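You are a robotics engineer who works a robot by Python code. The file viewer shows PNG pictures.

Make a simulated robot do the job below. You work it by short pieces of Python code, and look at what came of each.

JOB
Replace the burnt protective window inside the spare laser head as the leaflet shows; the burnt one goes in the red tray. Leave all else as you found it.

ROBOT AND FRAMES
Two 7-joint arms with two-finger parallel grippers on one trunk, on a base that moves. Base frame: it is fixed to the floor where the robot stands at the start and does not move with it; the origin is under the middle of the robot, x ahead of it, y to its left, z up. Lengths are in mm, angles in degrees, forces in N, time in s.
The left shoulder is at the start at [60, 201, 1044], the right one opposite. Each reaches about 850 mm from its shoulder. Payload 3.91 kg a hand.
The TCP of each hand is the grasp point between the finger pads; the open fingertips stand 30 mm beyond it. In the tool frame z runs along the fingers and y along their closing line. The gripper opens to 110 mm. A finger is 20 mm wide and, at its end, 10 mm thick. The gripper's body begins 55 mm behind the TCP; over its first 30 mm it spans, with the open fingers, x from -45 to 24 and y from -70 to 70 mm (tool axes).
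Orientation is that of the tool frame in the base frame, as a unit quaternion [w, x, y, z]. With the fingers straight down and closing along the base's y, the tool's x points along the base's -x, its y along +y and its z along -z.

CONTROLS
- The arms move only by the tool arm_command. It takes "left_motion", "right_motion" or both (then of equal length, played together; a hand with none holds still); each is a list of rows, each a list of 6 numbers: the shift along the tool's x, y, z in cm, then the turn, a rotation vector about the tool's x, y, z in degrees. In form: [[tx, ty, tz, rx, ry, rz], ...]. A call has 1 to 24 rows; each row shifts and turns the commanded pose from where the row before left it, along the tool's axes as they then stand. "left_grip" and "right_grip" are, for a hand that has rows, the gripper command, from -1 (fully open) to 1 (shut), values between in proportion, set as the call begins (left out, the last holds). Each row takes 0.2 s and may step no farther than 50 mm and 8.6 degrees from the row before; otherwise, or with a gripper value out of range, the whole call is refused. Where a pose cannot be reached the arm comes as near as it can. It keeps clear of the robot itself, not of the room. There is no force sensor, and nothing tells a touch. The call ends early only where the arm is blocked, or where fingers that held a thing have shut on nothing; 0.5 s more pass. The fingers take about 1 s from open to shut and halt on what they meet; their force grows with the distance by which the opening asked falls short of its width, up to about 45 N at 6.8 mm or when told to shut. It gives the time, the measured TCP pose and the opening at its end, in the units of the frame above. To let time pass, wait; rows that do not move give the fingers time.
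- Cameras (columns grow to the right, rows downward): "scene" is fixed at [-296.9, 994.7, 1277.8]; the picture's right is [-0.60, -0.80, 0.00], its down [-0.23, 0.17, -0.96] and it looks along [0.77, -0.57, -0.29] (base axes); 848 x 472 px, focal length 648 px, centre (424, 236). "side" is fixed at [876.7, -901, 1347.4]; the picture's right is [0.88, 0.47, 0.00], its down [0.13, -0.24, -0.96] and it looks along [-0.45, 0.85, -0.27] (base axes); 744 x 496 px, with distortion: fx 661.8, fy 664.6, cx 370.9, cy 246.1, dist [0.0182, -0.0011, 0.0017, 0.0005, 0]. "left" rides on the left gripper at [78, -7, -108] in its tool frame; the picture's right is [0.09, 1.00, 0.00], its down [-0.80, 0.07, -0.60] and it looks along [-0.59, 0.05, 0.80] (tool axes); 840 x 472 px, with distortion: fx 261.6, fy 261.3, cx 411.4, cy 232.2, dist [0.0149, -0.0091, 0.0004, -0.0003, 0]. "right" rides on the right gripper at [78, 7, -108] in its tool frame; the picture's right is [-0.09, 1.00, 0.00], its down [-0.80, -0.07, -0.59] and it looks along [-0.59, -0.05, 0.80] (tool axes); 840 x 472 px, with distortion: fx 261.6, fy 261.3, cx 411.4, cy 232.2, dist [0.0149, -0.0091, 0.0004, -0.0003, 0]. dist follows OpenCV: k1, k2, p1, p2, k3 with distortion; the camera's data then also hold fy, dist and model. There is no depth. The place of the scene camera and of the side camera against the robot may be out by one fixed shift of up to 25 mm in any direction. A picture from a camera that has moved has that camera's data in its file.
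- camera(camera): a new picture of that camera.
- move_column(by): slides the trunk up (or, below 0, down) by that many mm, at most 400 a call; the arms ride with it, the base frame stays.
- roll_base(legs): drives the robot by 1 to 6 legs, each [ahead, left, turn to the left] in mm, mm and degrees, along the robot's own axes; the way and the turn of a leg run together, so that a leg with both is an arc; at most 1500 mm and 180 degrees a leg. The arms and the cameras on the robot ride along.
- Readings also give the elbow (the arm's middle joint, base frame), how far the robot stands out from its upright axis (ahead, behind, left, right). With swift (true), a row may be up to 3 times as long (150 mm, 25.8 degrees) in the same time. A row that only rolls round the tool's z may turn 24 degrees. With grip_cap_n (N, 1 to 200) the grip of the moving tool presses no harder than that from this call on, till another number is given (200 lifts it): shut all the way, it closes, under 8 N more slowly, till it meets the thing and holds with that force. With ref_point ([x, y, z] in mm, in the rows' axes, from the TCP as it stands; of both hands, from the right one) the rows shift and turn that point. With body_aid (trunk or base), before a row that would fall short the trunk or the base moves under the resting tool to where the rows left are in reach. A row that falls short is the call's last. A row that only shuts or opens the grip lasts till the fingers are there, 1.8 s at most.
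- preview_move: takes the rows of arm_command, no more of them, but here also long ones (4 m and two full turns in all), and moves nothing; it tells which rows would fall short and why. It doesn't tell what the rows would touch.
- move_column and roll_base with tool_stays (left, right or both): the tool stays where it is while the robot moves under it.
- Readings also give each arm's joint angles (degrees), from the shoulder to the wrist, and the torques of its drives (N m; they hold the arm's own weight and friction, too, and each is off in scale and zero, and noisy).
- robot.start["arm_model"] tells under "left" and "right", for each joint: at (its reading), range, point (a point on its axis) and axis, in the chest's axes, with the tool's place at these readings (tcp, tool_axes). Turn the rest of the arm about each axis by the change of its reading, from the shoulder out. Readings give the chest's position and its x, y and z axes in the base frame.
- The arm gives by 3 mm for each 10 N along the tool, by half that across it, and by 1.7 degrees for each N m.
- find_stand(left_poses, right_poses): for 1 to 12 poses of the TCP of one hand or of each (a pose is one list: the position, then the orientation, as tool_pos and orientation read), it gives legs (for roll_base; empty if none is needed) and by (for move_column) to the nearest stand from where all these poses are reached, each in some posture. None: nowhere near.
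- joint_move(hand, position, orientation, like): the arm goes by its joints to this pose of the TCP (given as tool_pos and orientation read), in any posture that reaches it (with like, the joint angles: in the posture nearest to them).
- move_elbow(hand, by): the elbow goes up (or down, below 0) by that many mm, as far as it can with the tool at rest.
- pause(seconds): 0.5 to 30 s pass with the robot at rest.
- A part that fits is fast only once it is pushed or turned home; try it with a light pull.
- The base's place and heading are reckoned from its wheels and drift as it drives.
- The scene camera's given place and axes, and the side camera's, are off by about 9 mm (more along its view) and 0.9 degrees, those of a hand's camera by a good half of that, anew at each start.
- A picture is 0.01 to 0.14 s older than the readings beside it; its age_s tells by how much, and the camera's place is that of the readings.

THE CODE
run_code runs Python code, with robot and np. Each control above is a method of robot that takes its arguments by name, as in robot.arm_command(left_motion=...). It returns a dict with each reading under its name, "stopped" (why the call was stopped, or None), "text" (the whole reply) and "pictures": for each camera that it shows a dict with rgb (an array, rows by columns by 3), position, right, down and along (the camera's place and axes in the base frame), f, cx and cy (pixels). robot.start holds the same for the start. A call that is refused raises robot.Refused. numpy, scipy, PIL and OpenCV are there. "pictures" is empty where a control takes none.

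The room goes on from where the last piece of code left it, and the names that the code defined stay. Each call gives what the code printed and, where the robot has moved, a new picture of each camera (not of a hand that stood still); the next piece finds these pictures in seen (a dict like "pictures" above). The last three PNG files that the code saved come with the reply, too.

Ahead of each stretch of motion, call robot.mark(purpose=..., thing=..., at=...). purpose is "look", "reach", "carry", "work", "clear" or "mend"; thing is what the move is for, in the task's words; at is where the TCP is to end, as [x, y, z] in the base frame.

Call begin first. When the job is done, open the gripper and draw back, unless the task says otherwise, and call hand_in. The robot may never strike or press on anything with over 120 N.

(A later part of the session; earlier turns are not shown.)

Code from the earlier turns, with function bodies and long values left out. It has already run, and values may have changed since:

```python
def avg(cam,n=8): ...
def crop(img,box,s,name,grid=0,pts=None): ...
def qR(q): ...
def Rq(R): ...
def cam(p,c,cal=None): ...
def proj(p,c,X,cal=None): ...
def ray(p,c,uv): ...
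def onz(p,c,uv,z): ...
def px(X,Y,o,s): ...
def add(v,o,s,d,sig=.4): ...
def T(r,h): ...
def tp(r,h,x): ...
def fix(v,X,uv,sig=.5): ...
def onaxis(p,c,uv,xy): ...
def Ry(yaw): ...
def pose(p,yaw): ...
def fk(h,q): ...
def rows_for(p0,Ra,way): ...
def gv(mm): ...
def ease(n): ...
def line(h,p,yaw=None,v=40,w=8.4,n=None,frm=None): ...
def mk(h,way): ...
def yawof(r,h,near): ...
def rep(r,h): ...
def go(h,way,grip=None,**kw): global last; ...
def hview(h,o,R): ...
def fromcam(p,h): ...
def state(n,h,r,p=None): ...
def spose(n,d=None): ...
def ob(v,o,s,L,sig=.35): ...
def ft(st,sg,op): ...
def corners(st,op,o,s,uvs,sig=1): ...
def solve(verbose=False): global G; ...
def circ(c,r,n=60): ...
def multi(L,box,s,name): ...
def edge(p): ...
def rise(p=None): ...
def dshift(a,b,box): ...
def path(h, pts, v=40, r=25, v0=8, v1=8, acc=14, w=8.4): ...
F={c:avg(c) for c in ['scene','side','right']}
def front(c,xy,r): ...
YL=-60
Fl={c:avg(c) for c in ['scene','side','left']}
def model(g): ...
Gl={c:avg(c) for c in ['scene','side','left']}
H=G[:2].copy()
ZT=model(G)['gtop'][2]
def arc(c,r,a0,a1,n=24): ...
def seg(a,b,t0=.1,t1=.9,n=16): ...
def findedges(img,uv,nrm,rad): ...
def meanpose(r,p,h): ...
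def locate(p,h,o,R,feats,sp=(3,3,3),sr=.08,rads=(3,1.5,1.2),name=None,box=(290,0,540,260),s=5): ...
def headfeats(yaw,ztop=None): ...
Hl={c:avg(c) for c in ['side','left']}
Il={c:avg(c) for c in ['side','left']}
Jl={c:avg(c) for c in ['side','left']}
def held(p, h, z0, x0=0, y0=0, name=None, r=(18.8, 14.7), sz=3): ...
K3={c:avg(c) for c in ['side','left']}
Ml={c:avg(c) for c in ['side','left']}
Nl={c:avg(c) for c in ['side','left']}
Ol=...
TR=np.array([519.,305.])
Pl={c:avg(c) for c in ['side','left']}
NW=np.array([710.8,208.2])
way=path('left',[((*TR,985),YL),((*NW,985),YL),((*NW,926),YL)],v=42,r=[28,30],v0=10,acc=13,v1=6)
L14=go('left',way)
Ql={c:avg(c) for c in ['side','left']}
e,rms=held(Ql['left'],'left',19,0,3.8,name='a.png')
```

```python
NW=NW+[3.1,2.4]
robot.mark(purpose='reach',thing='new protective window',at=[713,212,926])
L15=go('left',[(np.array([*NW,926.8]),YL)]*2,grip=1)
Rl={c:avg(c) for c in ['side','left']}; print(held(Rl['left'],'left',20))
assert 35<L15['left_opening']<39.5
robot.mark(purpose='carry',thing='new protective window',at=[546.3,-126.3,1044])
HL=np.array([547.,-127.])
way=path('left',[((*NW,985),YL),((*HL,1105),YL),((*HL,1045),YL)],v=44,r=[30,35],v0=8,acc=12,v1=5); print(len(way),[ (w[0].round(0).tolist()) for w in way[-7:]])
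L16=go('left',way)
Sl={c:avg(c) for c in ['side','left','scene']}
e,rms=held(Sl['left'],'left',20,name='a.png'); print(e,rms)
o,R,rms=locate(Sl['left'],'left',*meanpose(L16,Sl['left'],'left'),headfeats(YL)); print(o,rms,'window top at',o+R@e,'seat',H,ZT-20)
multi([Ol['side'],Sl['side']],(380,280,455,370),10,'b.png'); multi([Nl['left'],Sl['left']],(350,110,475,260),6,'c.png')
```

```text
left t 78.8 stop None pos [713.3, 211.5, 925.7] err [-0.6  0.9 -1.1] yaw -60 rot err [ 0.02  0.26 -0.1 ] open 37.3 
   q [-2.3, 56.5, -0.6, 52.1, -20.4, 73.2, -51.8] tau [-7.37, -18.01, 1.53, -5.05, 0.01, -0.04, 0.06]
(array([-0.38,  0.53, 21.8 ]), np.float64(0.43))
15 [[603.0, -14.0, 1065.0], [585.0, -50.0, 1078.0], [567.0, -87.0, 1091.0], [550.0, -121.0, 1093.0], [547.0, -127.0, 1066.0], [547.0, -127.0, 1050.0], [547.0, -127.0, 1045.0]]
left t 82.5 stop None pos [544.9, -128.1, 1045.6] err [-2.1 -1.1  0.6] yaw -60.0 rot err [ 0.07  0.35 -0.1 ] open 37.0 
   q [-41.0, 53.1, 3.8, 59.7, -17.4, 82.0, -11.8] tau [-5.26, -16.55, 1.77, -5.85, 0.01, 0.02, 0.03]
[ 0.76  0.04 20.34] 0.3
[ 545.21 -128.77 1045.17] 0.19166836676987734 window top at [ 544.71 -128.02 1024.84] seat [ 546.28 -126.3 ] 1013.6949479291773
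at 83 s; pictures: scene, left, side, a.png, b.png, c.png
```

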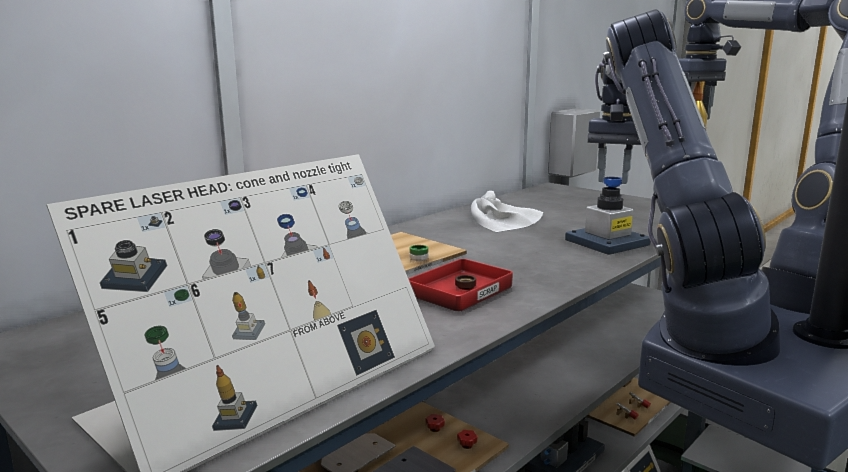

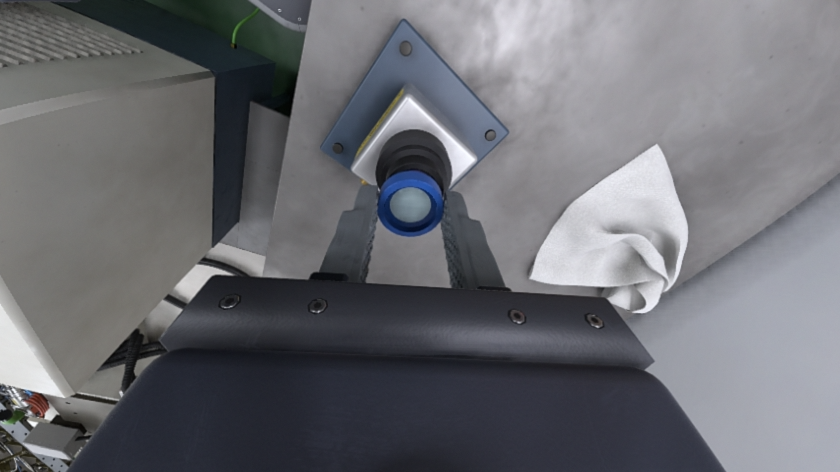

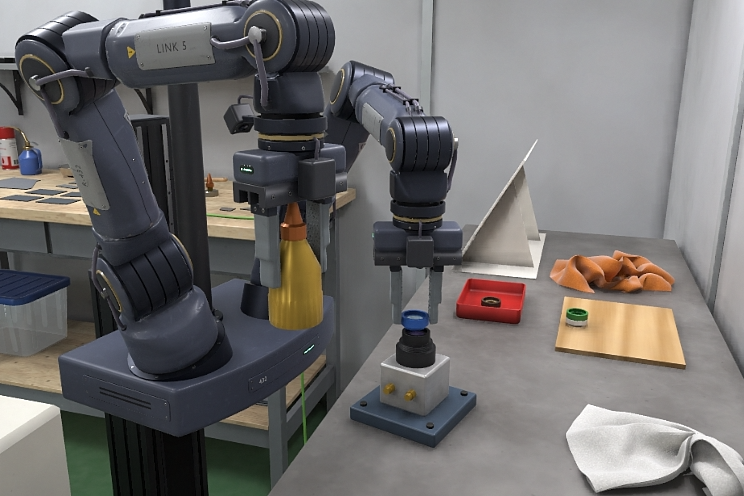

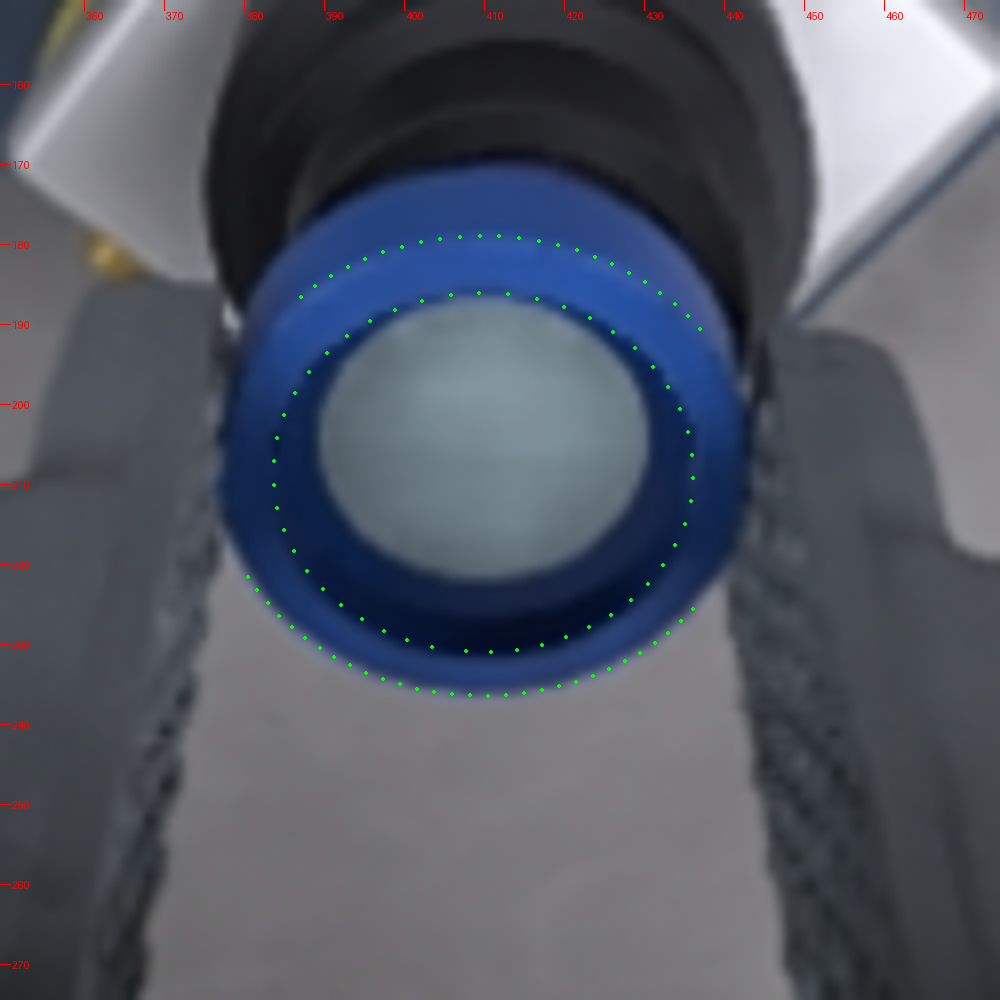

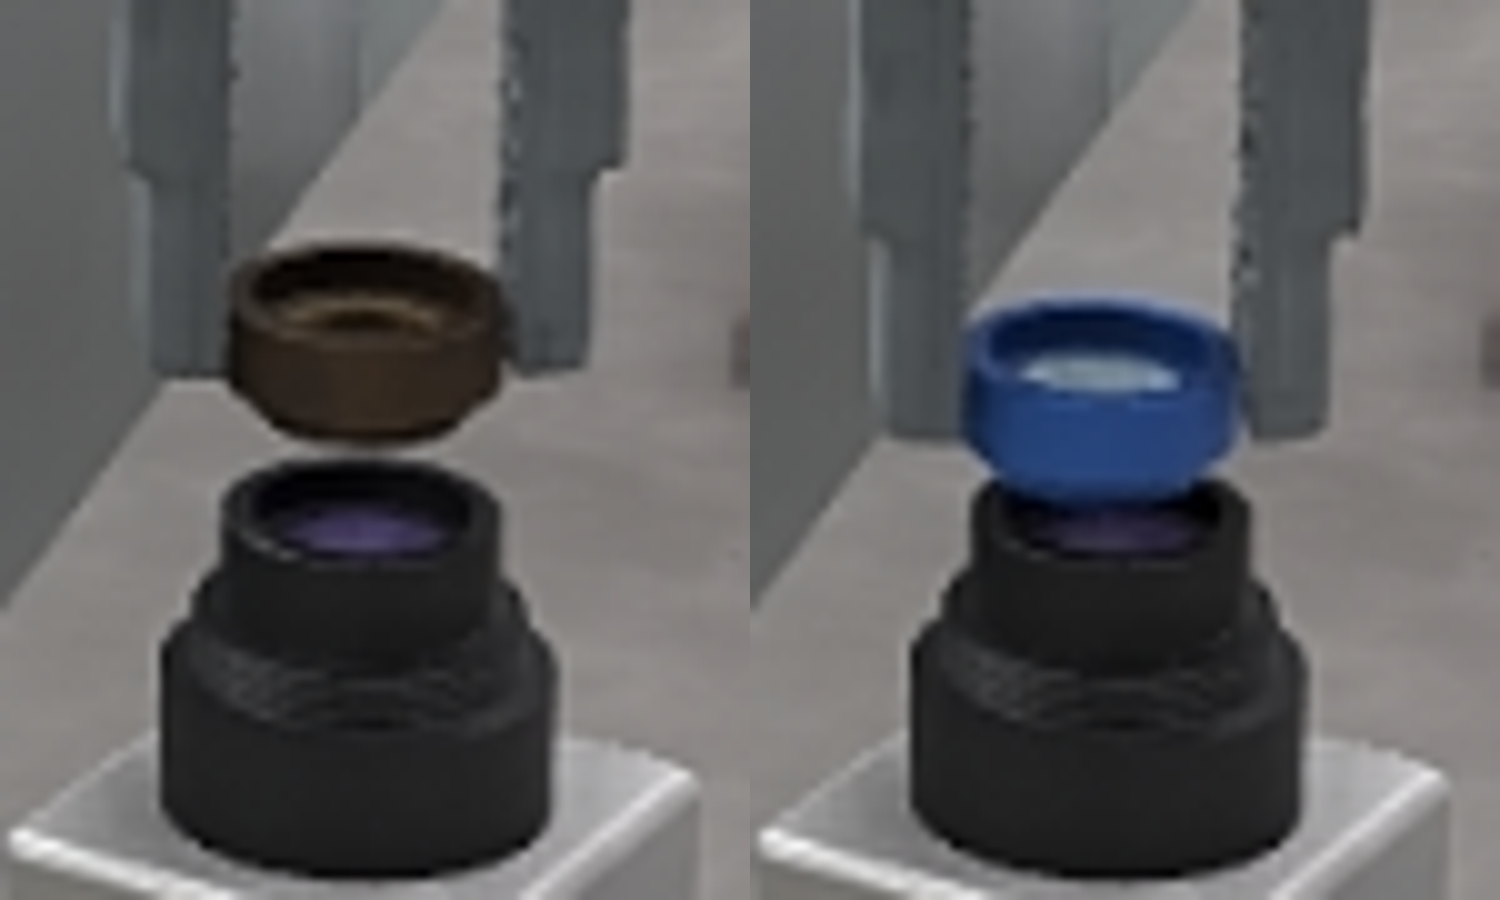

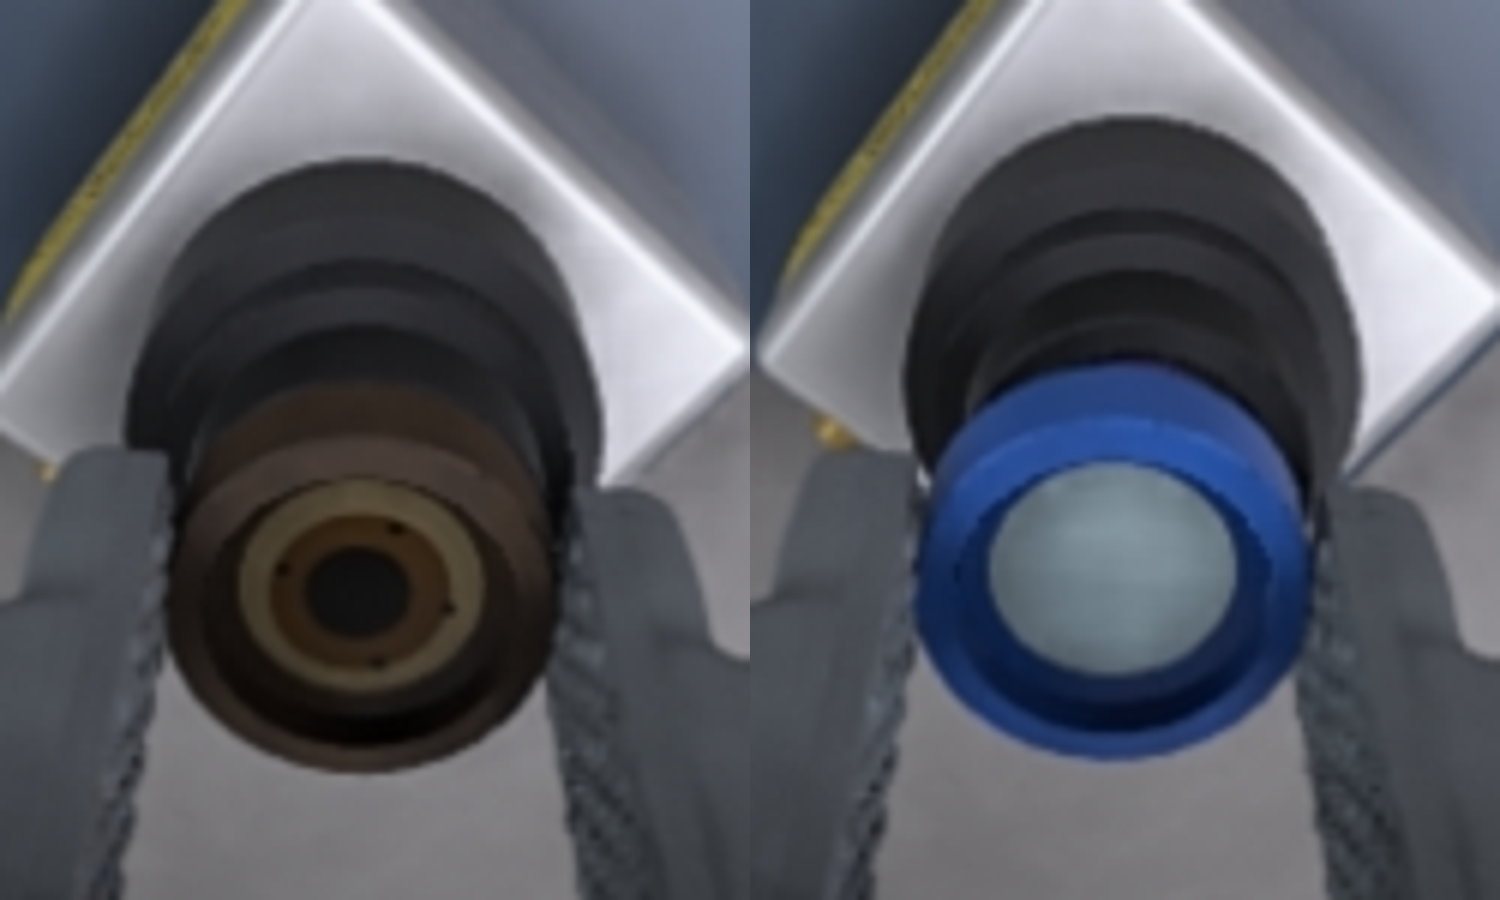

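```python
HL=HL+[1.1,1.2]
robot.mark(purpose='carry',thing='new protective window',at=[546.5,-127,1040.5])
L17=go('left',line('left',(*HL,1040.5),n=2))
def where(r,z0,x0=0):
    global W
    W={c:avg(c) for c in ['side','left']}; e,r1=held(W['left'],'left',z0,x0)
    o,R,r2=locate(W['left'],'left',*meanpose(r,W['left'],'left'),headfeats(YL)); print('in hand',e,'tcp',o,'part top',o+R@e,r1,round(r2,2)); return o+R@e
t=where(L17,20.3,.7)
multi([Nl['side'],W['side']],(380,280,455,370),10,'b.png'); multi([Nl['left'],W['left']],(350,110,475,260),6,'c.png')
```

```text
left t 83.3 stop None pos [547.5, -127.0, 1041.3] err [-0.6 -1.2  0.8] yaw -60.0 rot err [ 0.02  0.26 -0.1 ] open 37.0 
   q [-40.6, 53.2, 3.7, 60.2, -17.5, 81.3, -12.0] tau [-4.9, -16.89, 1.77, -5.48, 0.01, -0.08, 0.0]
in hand [ 0.77  0.04 20.31] tcp [ 546.47 -127.33 1040.73] part top [ 545.96 -126.56 1020.42] 0.31 0.18
at 83 s; pictures: scene, left, side, b.png, c.png
```

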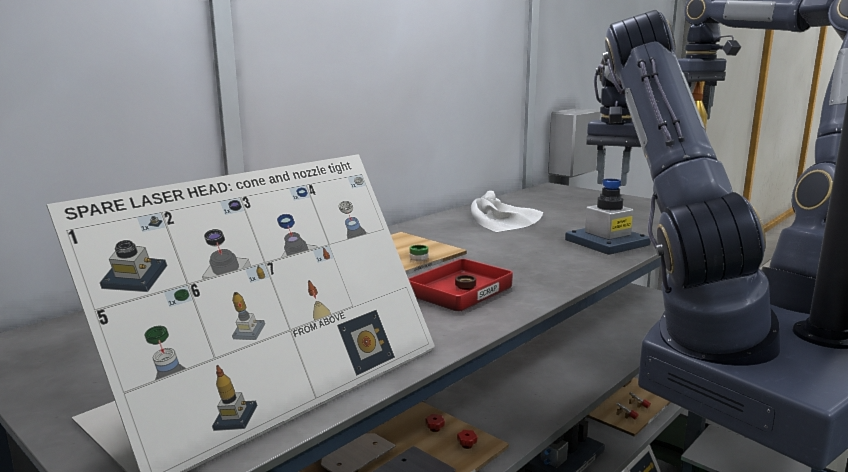

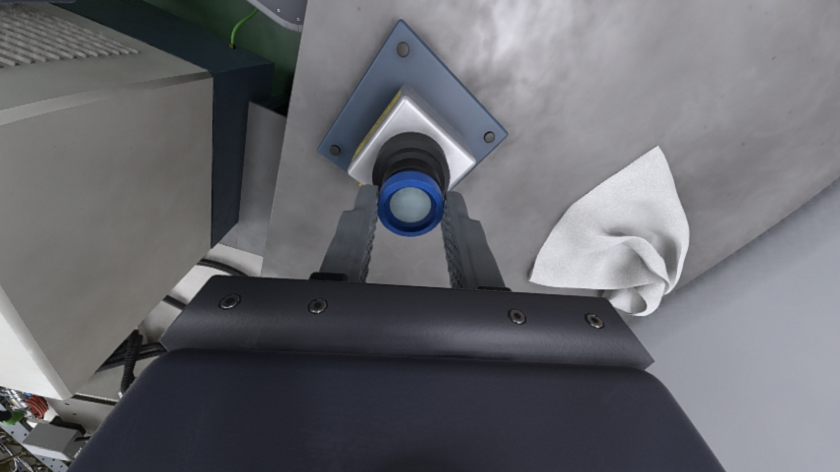

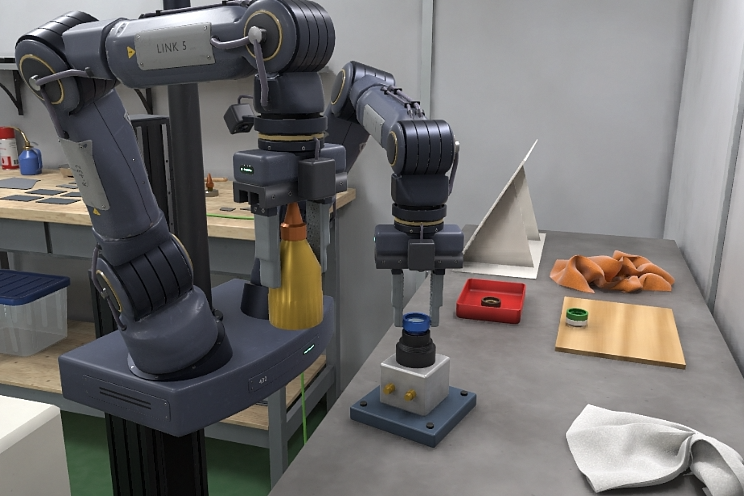

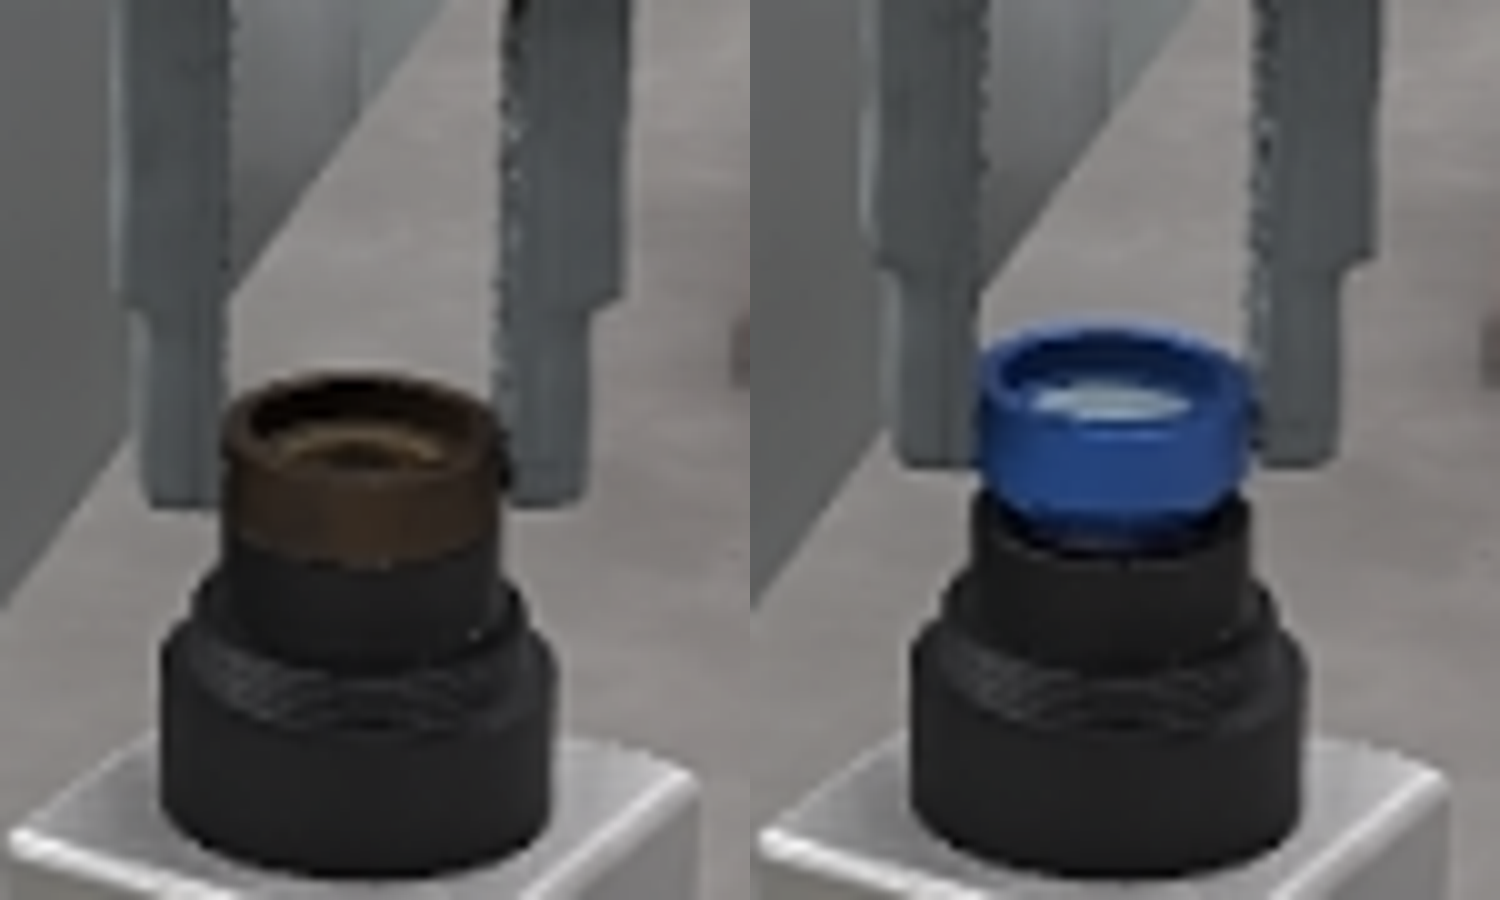

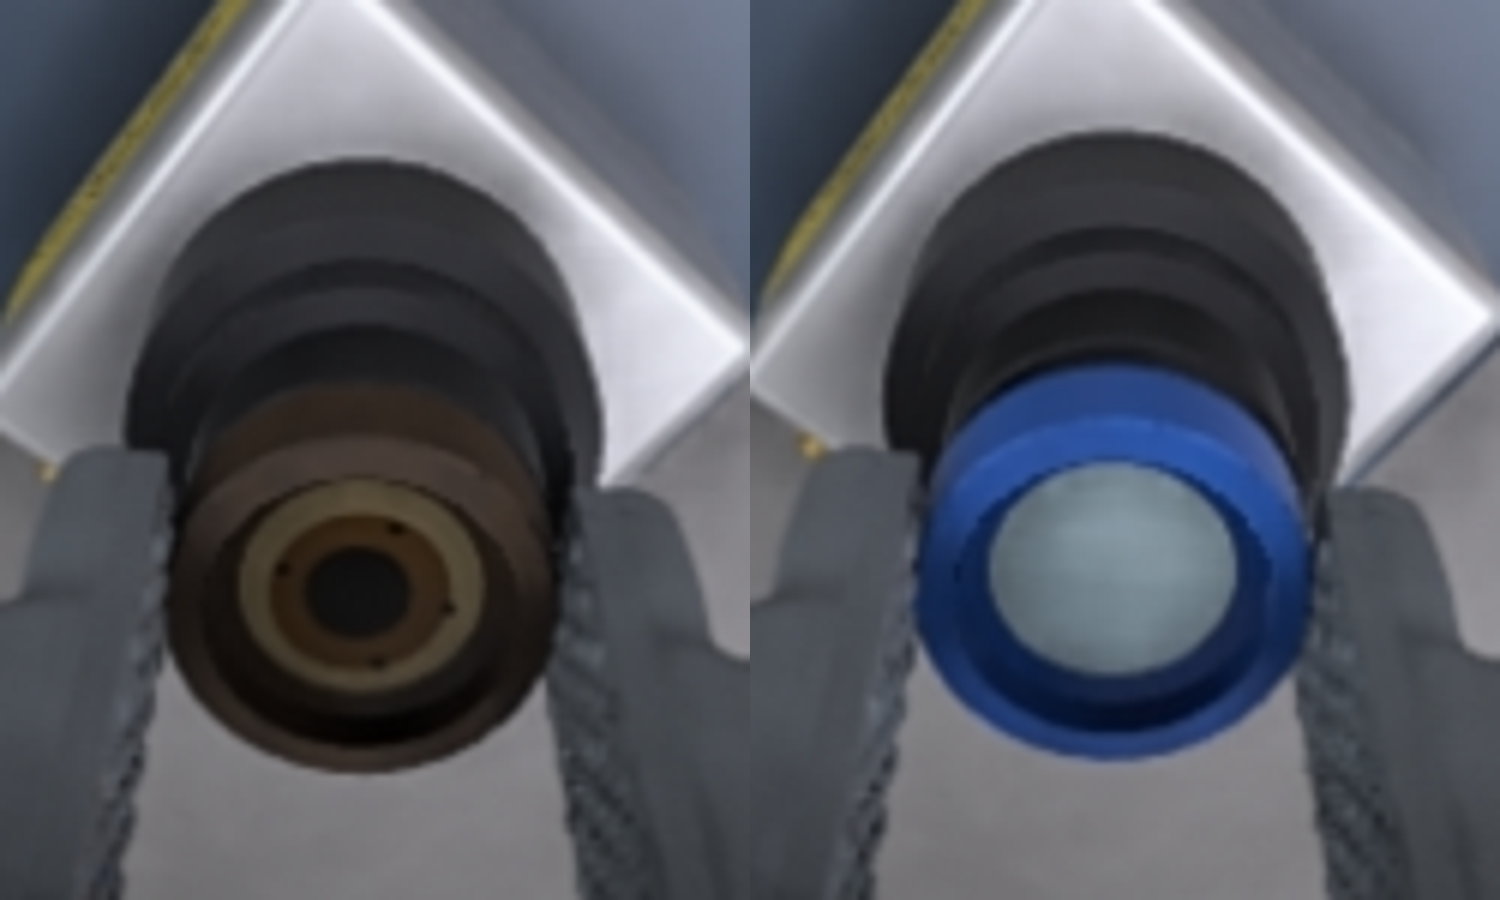

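```python
robot.mark(purpose='work',thing='new protective window (press home on the lens)',at=[546.5,-127,1034])
L18=go('left',line('left',(*HL,1030.8),n=5))
t=where(L18,20.3,.7)
multi([Nl['side'],W['side']],(380,280,455,370),10,'b.png'); multi([Nl['left'],W['left']],(350,110,475,260),6,'c.png')
```

```text
left t 84.5 stop None pos [546.3, -125.1, 1034.0] err [-1.8  0.7  3.2] yaw -60.0 rot err [ 0.   0.  -0.1] open 37.0 
   q [-40.5, 53.4, 3.6, 61.2, -17.7, 80.0, -11.7] tau [-2.77, -12.01, 0.97, -4.21, -0.16, -0.33, -0.02]
in hand [ 0.81  0.02 20.26] tcp [ 545.83 -126.95 1034.22] part top [ 545.42 -126.17 1013.96] 0.29 0.2
at 85 s; pictures: scene, left, side, b.png, c.png
```

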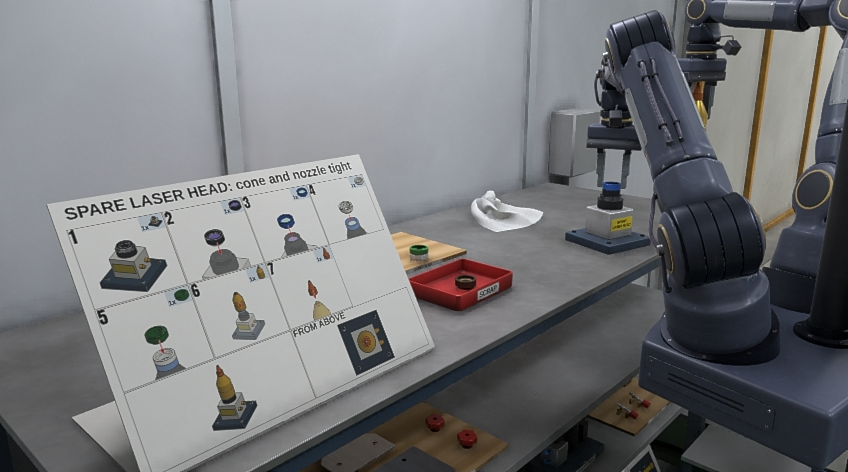

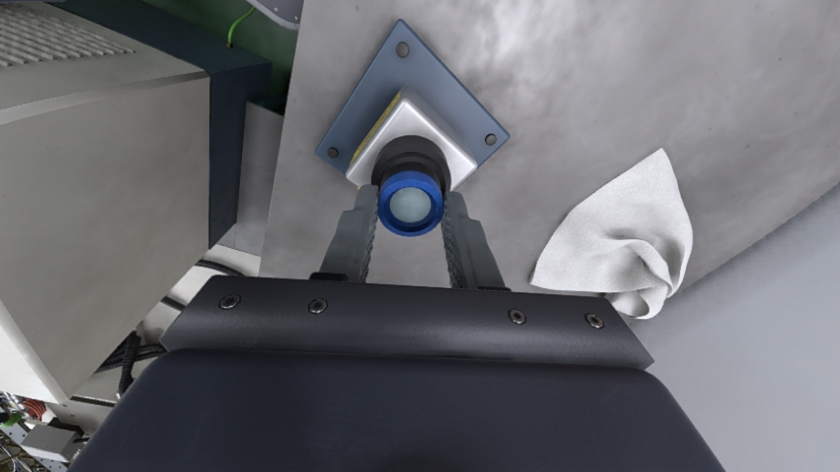

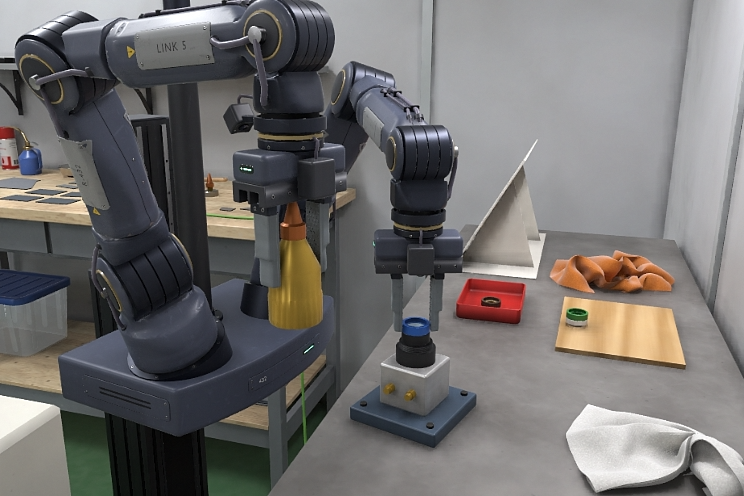

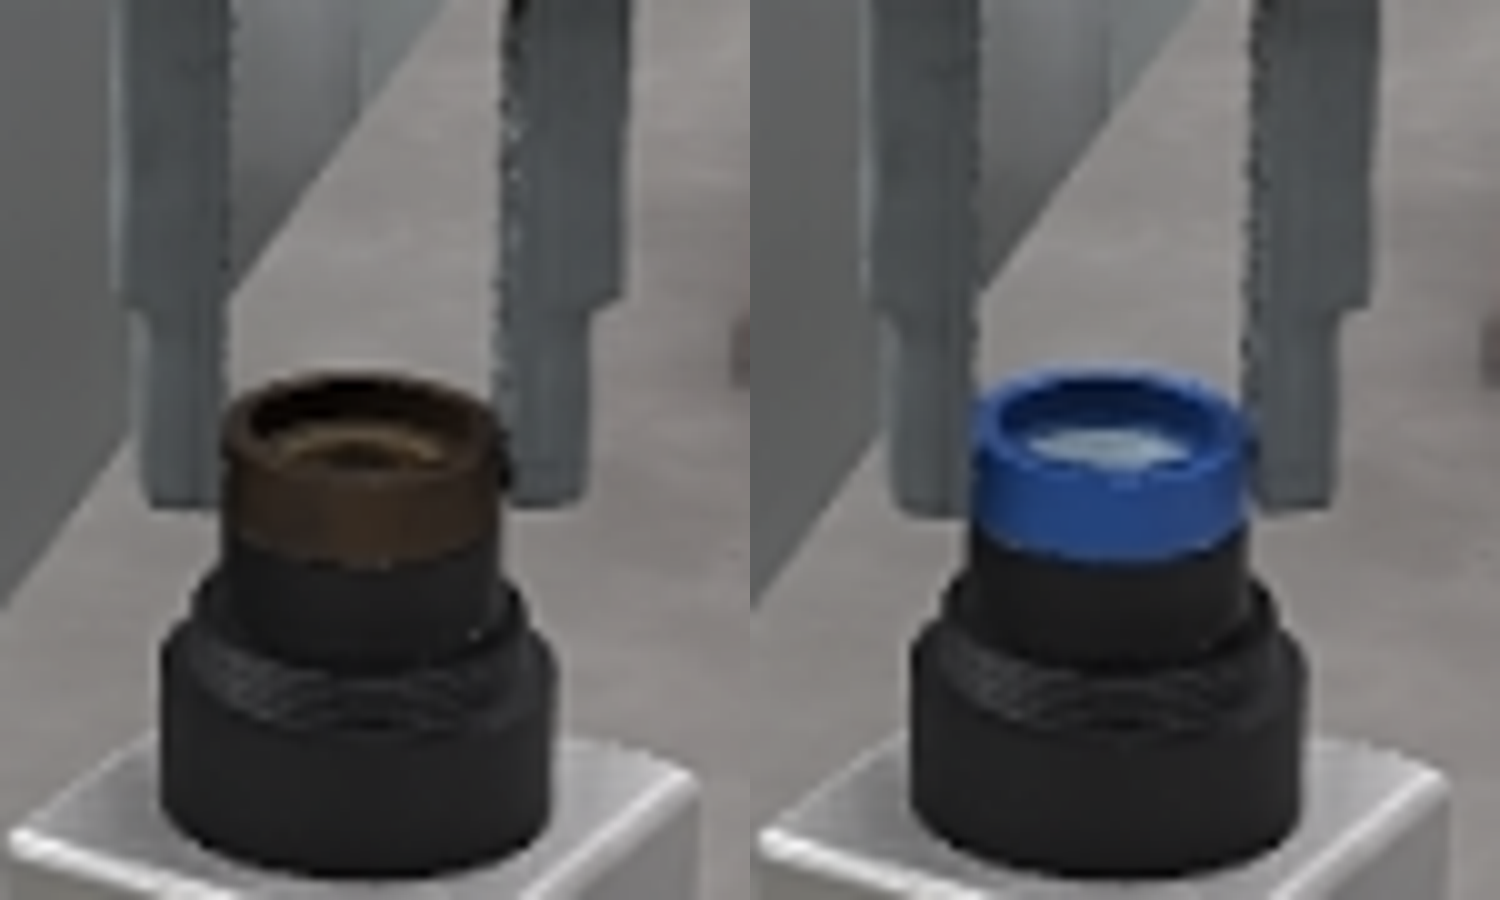

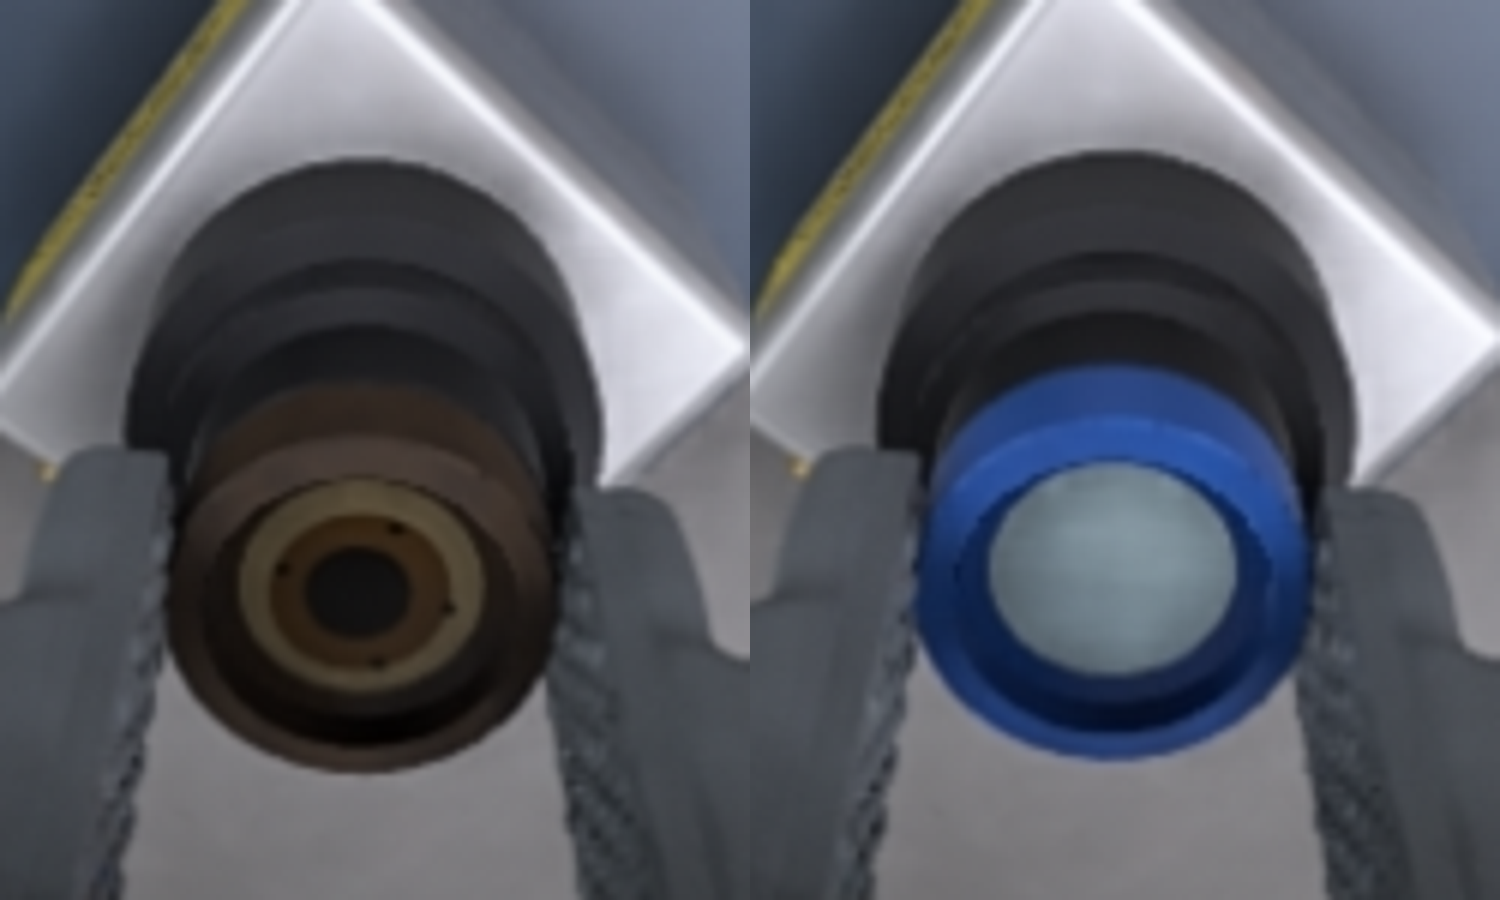

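```python
def lr(p,y0,y1):
    g=p['rgb'].astype(float)[y0:y1].mean(0); out=[]
    for a,b in ((397,406),(425,434)):
        s=g[a:b+1]; d=s[-1]-s[0]; w=((s-s[0])@d)/(d@d); out.append(b+.5-w.sum())
    return np.array(out)*1.32
W18=W
for n,p in dict(F=F,Fl=Fl,Gl=Gl,Hl_grip=Hl,Il_off=Il,Jl=Jl,Ml=Ml,Nl_grip=Nl,Ol_off=Ol,Pl=Pl,Sl=Sl,W=W).items():
    print(n.ljust(8),'green',lr(p['side'],310,315)-lr(F['side'],310,315),'window',lr(p['side'],327,331)-lr(F['side'],327,331),'lens',lr(p['side'],333,336)-lr(F['side'],333,336))
multi([Gl['left'],Hl['left'],K3['left']],(370,165,455,255),7,'a.png')
crop(Ql['left']['rgb'],(410,0,545,110),9,'b.png')
```

```text
F        green [0. 0.] window [0. 0.] lens [0. 0.]
Fl       green [ 0.72 -0.42] window [ 0.   -0.07] lens [-0.1  -0.07]
Gl       green [0.56 0.64] window [-0.09  0.12] lens [0.34 0.04]
Hl_grip  green [-2.91  3.26] window [-0.16  0.25] lens [0.21 0.1 ]
Il_off   green [-2.05 -8.31] window [-0.08  0.22] lens [0.   0.08]
Jl       green [-1.48 -1.31] window [-0.02  0.24] lens [0.  0.1]
Ml       green [-1.28  0.81] window [-0.22  0.48] lens [0.35 0.07]
Nl_grip  green [ 0.75 -1.14] window [-1.45  2.14] lens [0.34 0.08]
Ol_off   green [-1.23  0.87] window [ 1.95 -2.46] lens [-0.55 -0.44]
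Pl       green [-1.5   0.15] window [ 2.29 -2.91] lens [-1.42  0.58]
Sl       green [ 4.15 -2.47] window [ 1.3  -2.38] lens [ 0.31 -0.4 ]
W        green [ 0.84 -1.4 ] window [-0.78 -1.21] lens [-1.4   0.75]
at 85 s; pictures: a.png, b.png
```

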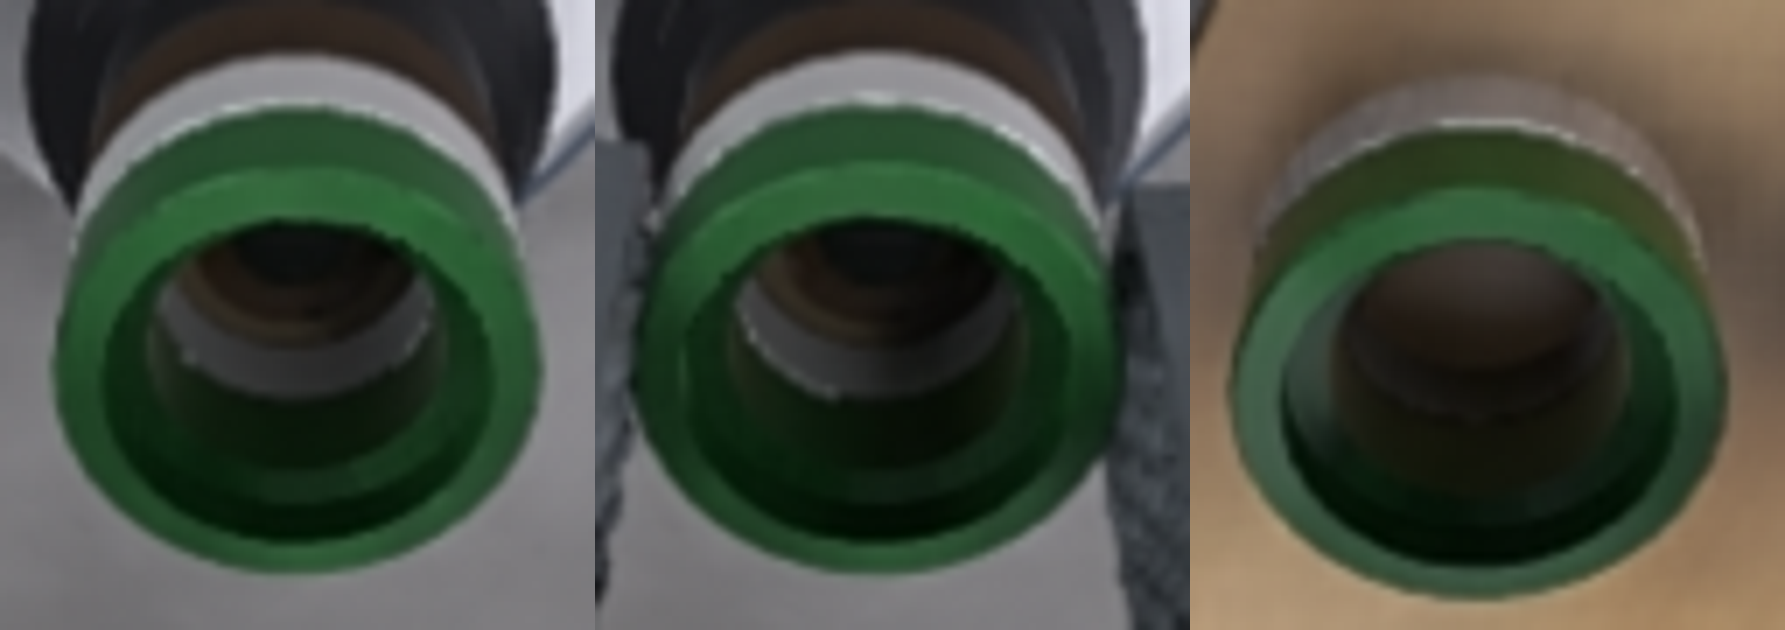

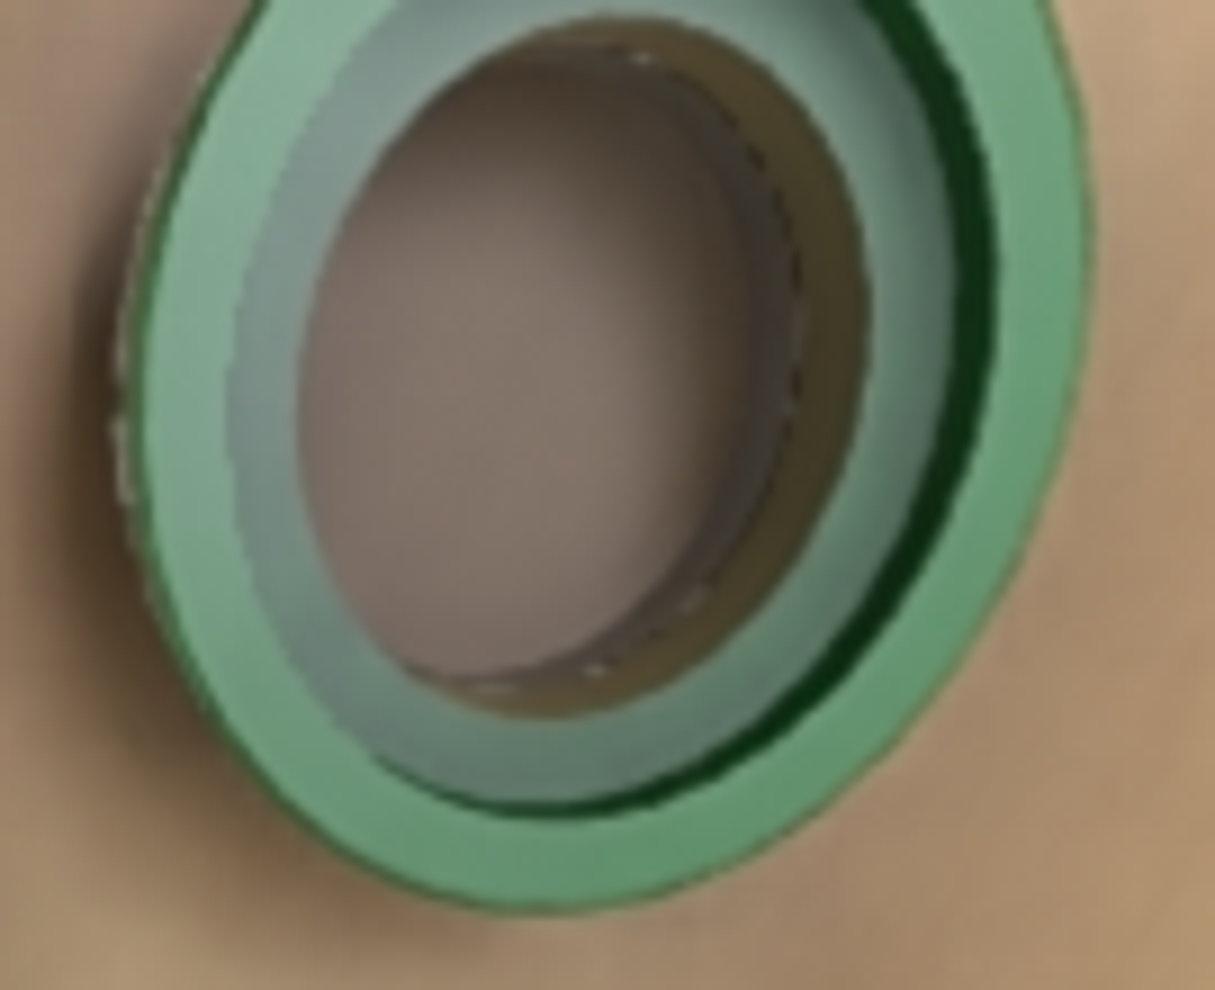

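```python
robot.mark(purpose='work',thing='new protective window (light pull to check the fit)',at=[546,-127,1034.5])
L19=go('left',line('left',(*HL,1034.9),n=3))
t=where(L19,20.3,.7)
print('rose',-1.4*dshift(W18['side']['rgb'],W['side']['rgb'],(404,315,428,340)),'hand',-1.4*dshift(W18['side']['rgb'],W['side']['rgb'],(380,230,460,280)))
multi([W18['side'],W['side']],(380,280,455,370),10,'b.png')
```

```text
left t 85.5 stop None pos [547.3, -125.3, 1034.2] err [-0.8  0.5 -0.7] yaw -60.0 rot err [ 0.11  0.2  -0.1 ] open 37.0 
   q [-40.4, 53.3, 3.6, 61.1, -17.6, 80.2, -11.9] tau [-4.63, -16.4, 1.7, -5.32, 0.0, 0.04, 0.01]
in hand [ 0.87  0.03 20.2 ] tcp [ 546.82 -126.7  1034.25] part top [ 546.3  -125.86 1014.06] 0.3 0.2
rose 0.14000000000002435 hand -0.20999999999997437
at 86 s; pictures: scene, side, b.png
```

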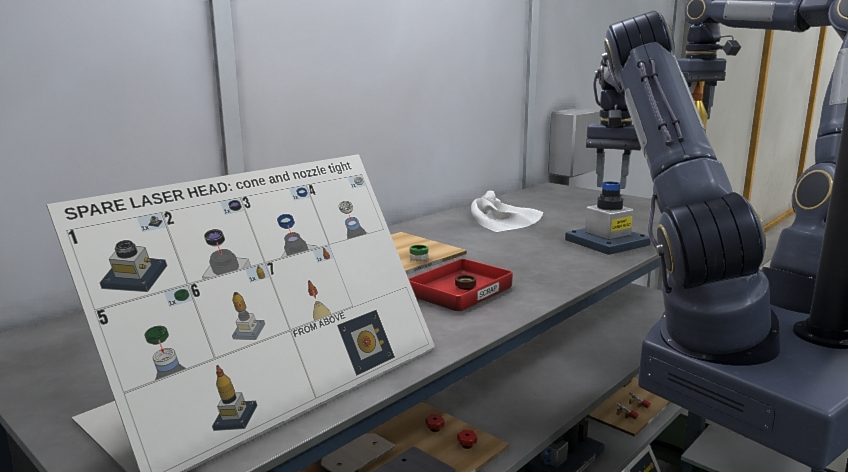

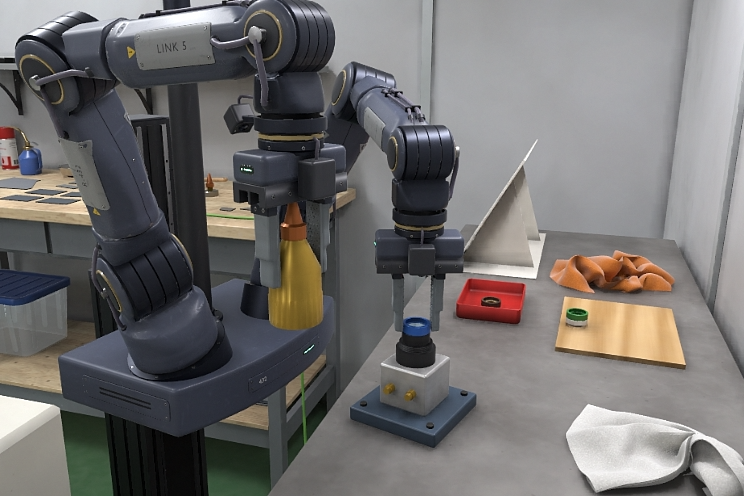

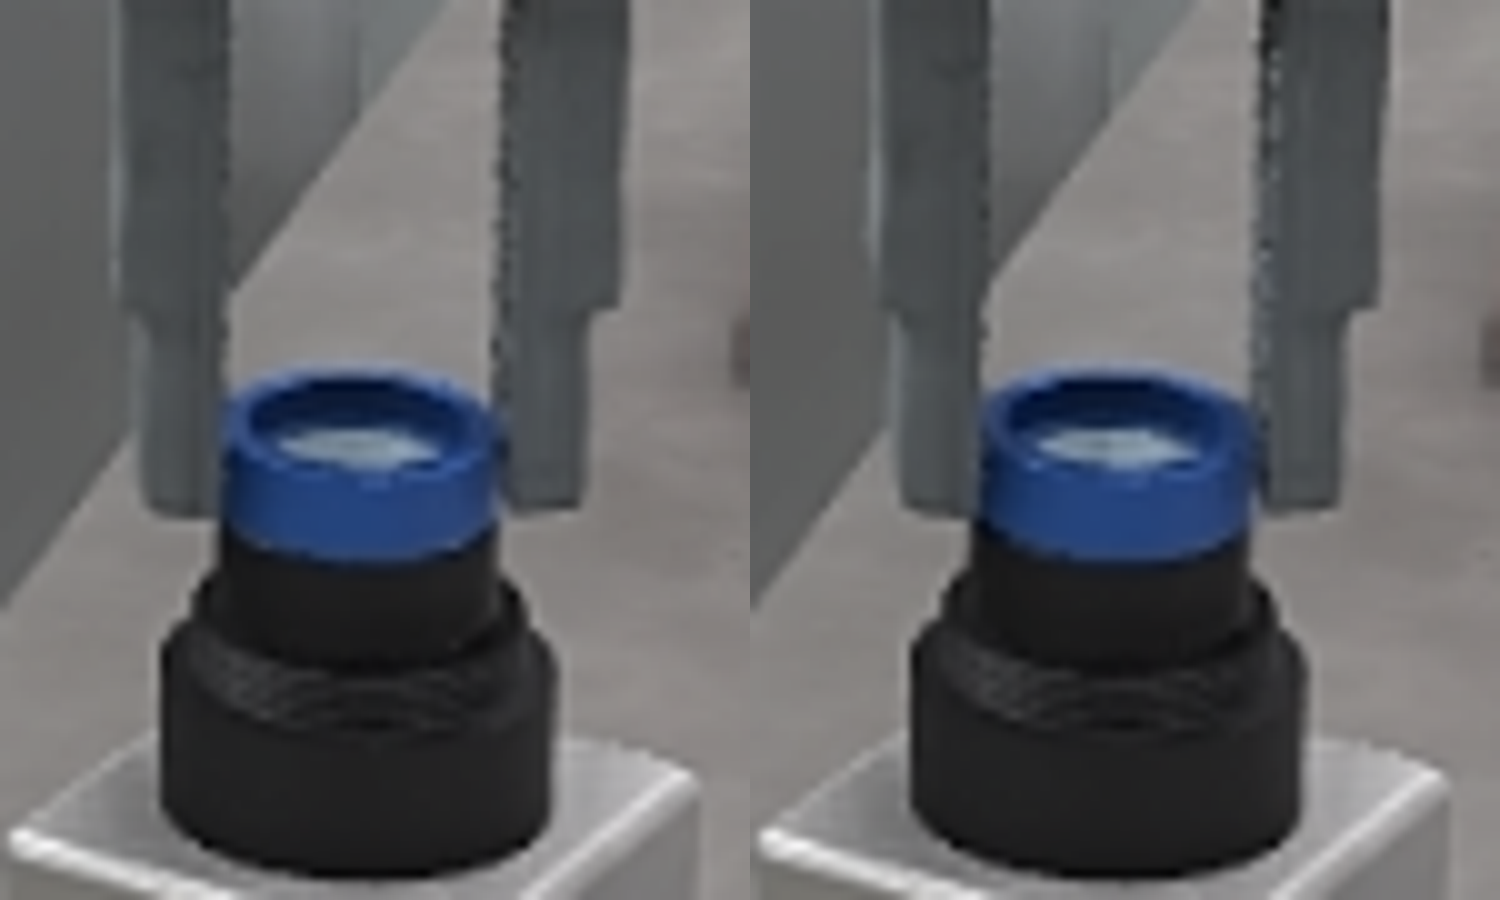

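```python
W19=W
L20=go('left',line('left',(*(HL-[.3,.2]),1036.1),n=2))
t=where(L20,20.3,.7)
print('rose',-1.4*dshift(W18['side']['rgb'],W['side']['rgb'],(404,315,428,340)),'hand',-1.4*dshift(W18['side']['rgb'],W['side']['rgb'],(380,230,460,280)))
multi([F['side'],W18['side'],W19['side'],W['side']],(394,305,438,360),9,'b.png')
```

```text
left t 86.2 stop None pos [547.8, -126.3, 1035.1] err [-0.  -0.3 -1. ] yaw -60.0 rot err [ 0.11  0.2  -0.1 ] open 37.0 
   q [-40.5, 53.4, 3.6, 60.8, -17.6, 80.5, -11.9] tau [-5.5, -16.02, 1.88, -5.75, 0.01, 0.0, 0.07]
in hand [ 0.82  0.04 20.24] tcp [ 546.94 -126.72 1035.43] part top [ 546.45 -125.92 1015.2 ] 0.3 0.2
rose 1.0500000000000211 hand 0.8400000000000218
at 86 s; pictures: scene, side, b.png
```

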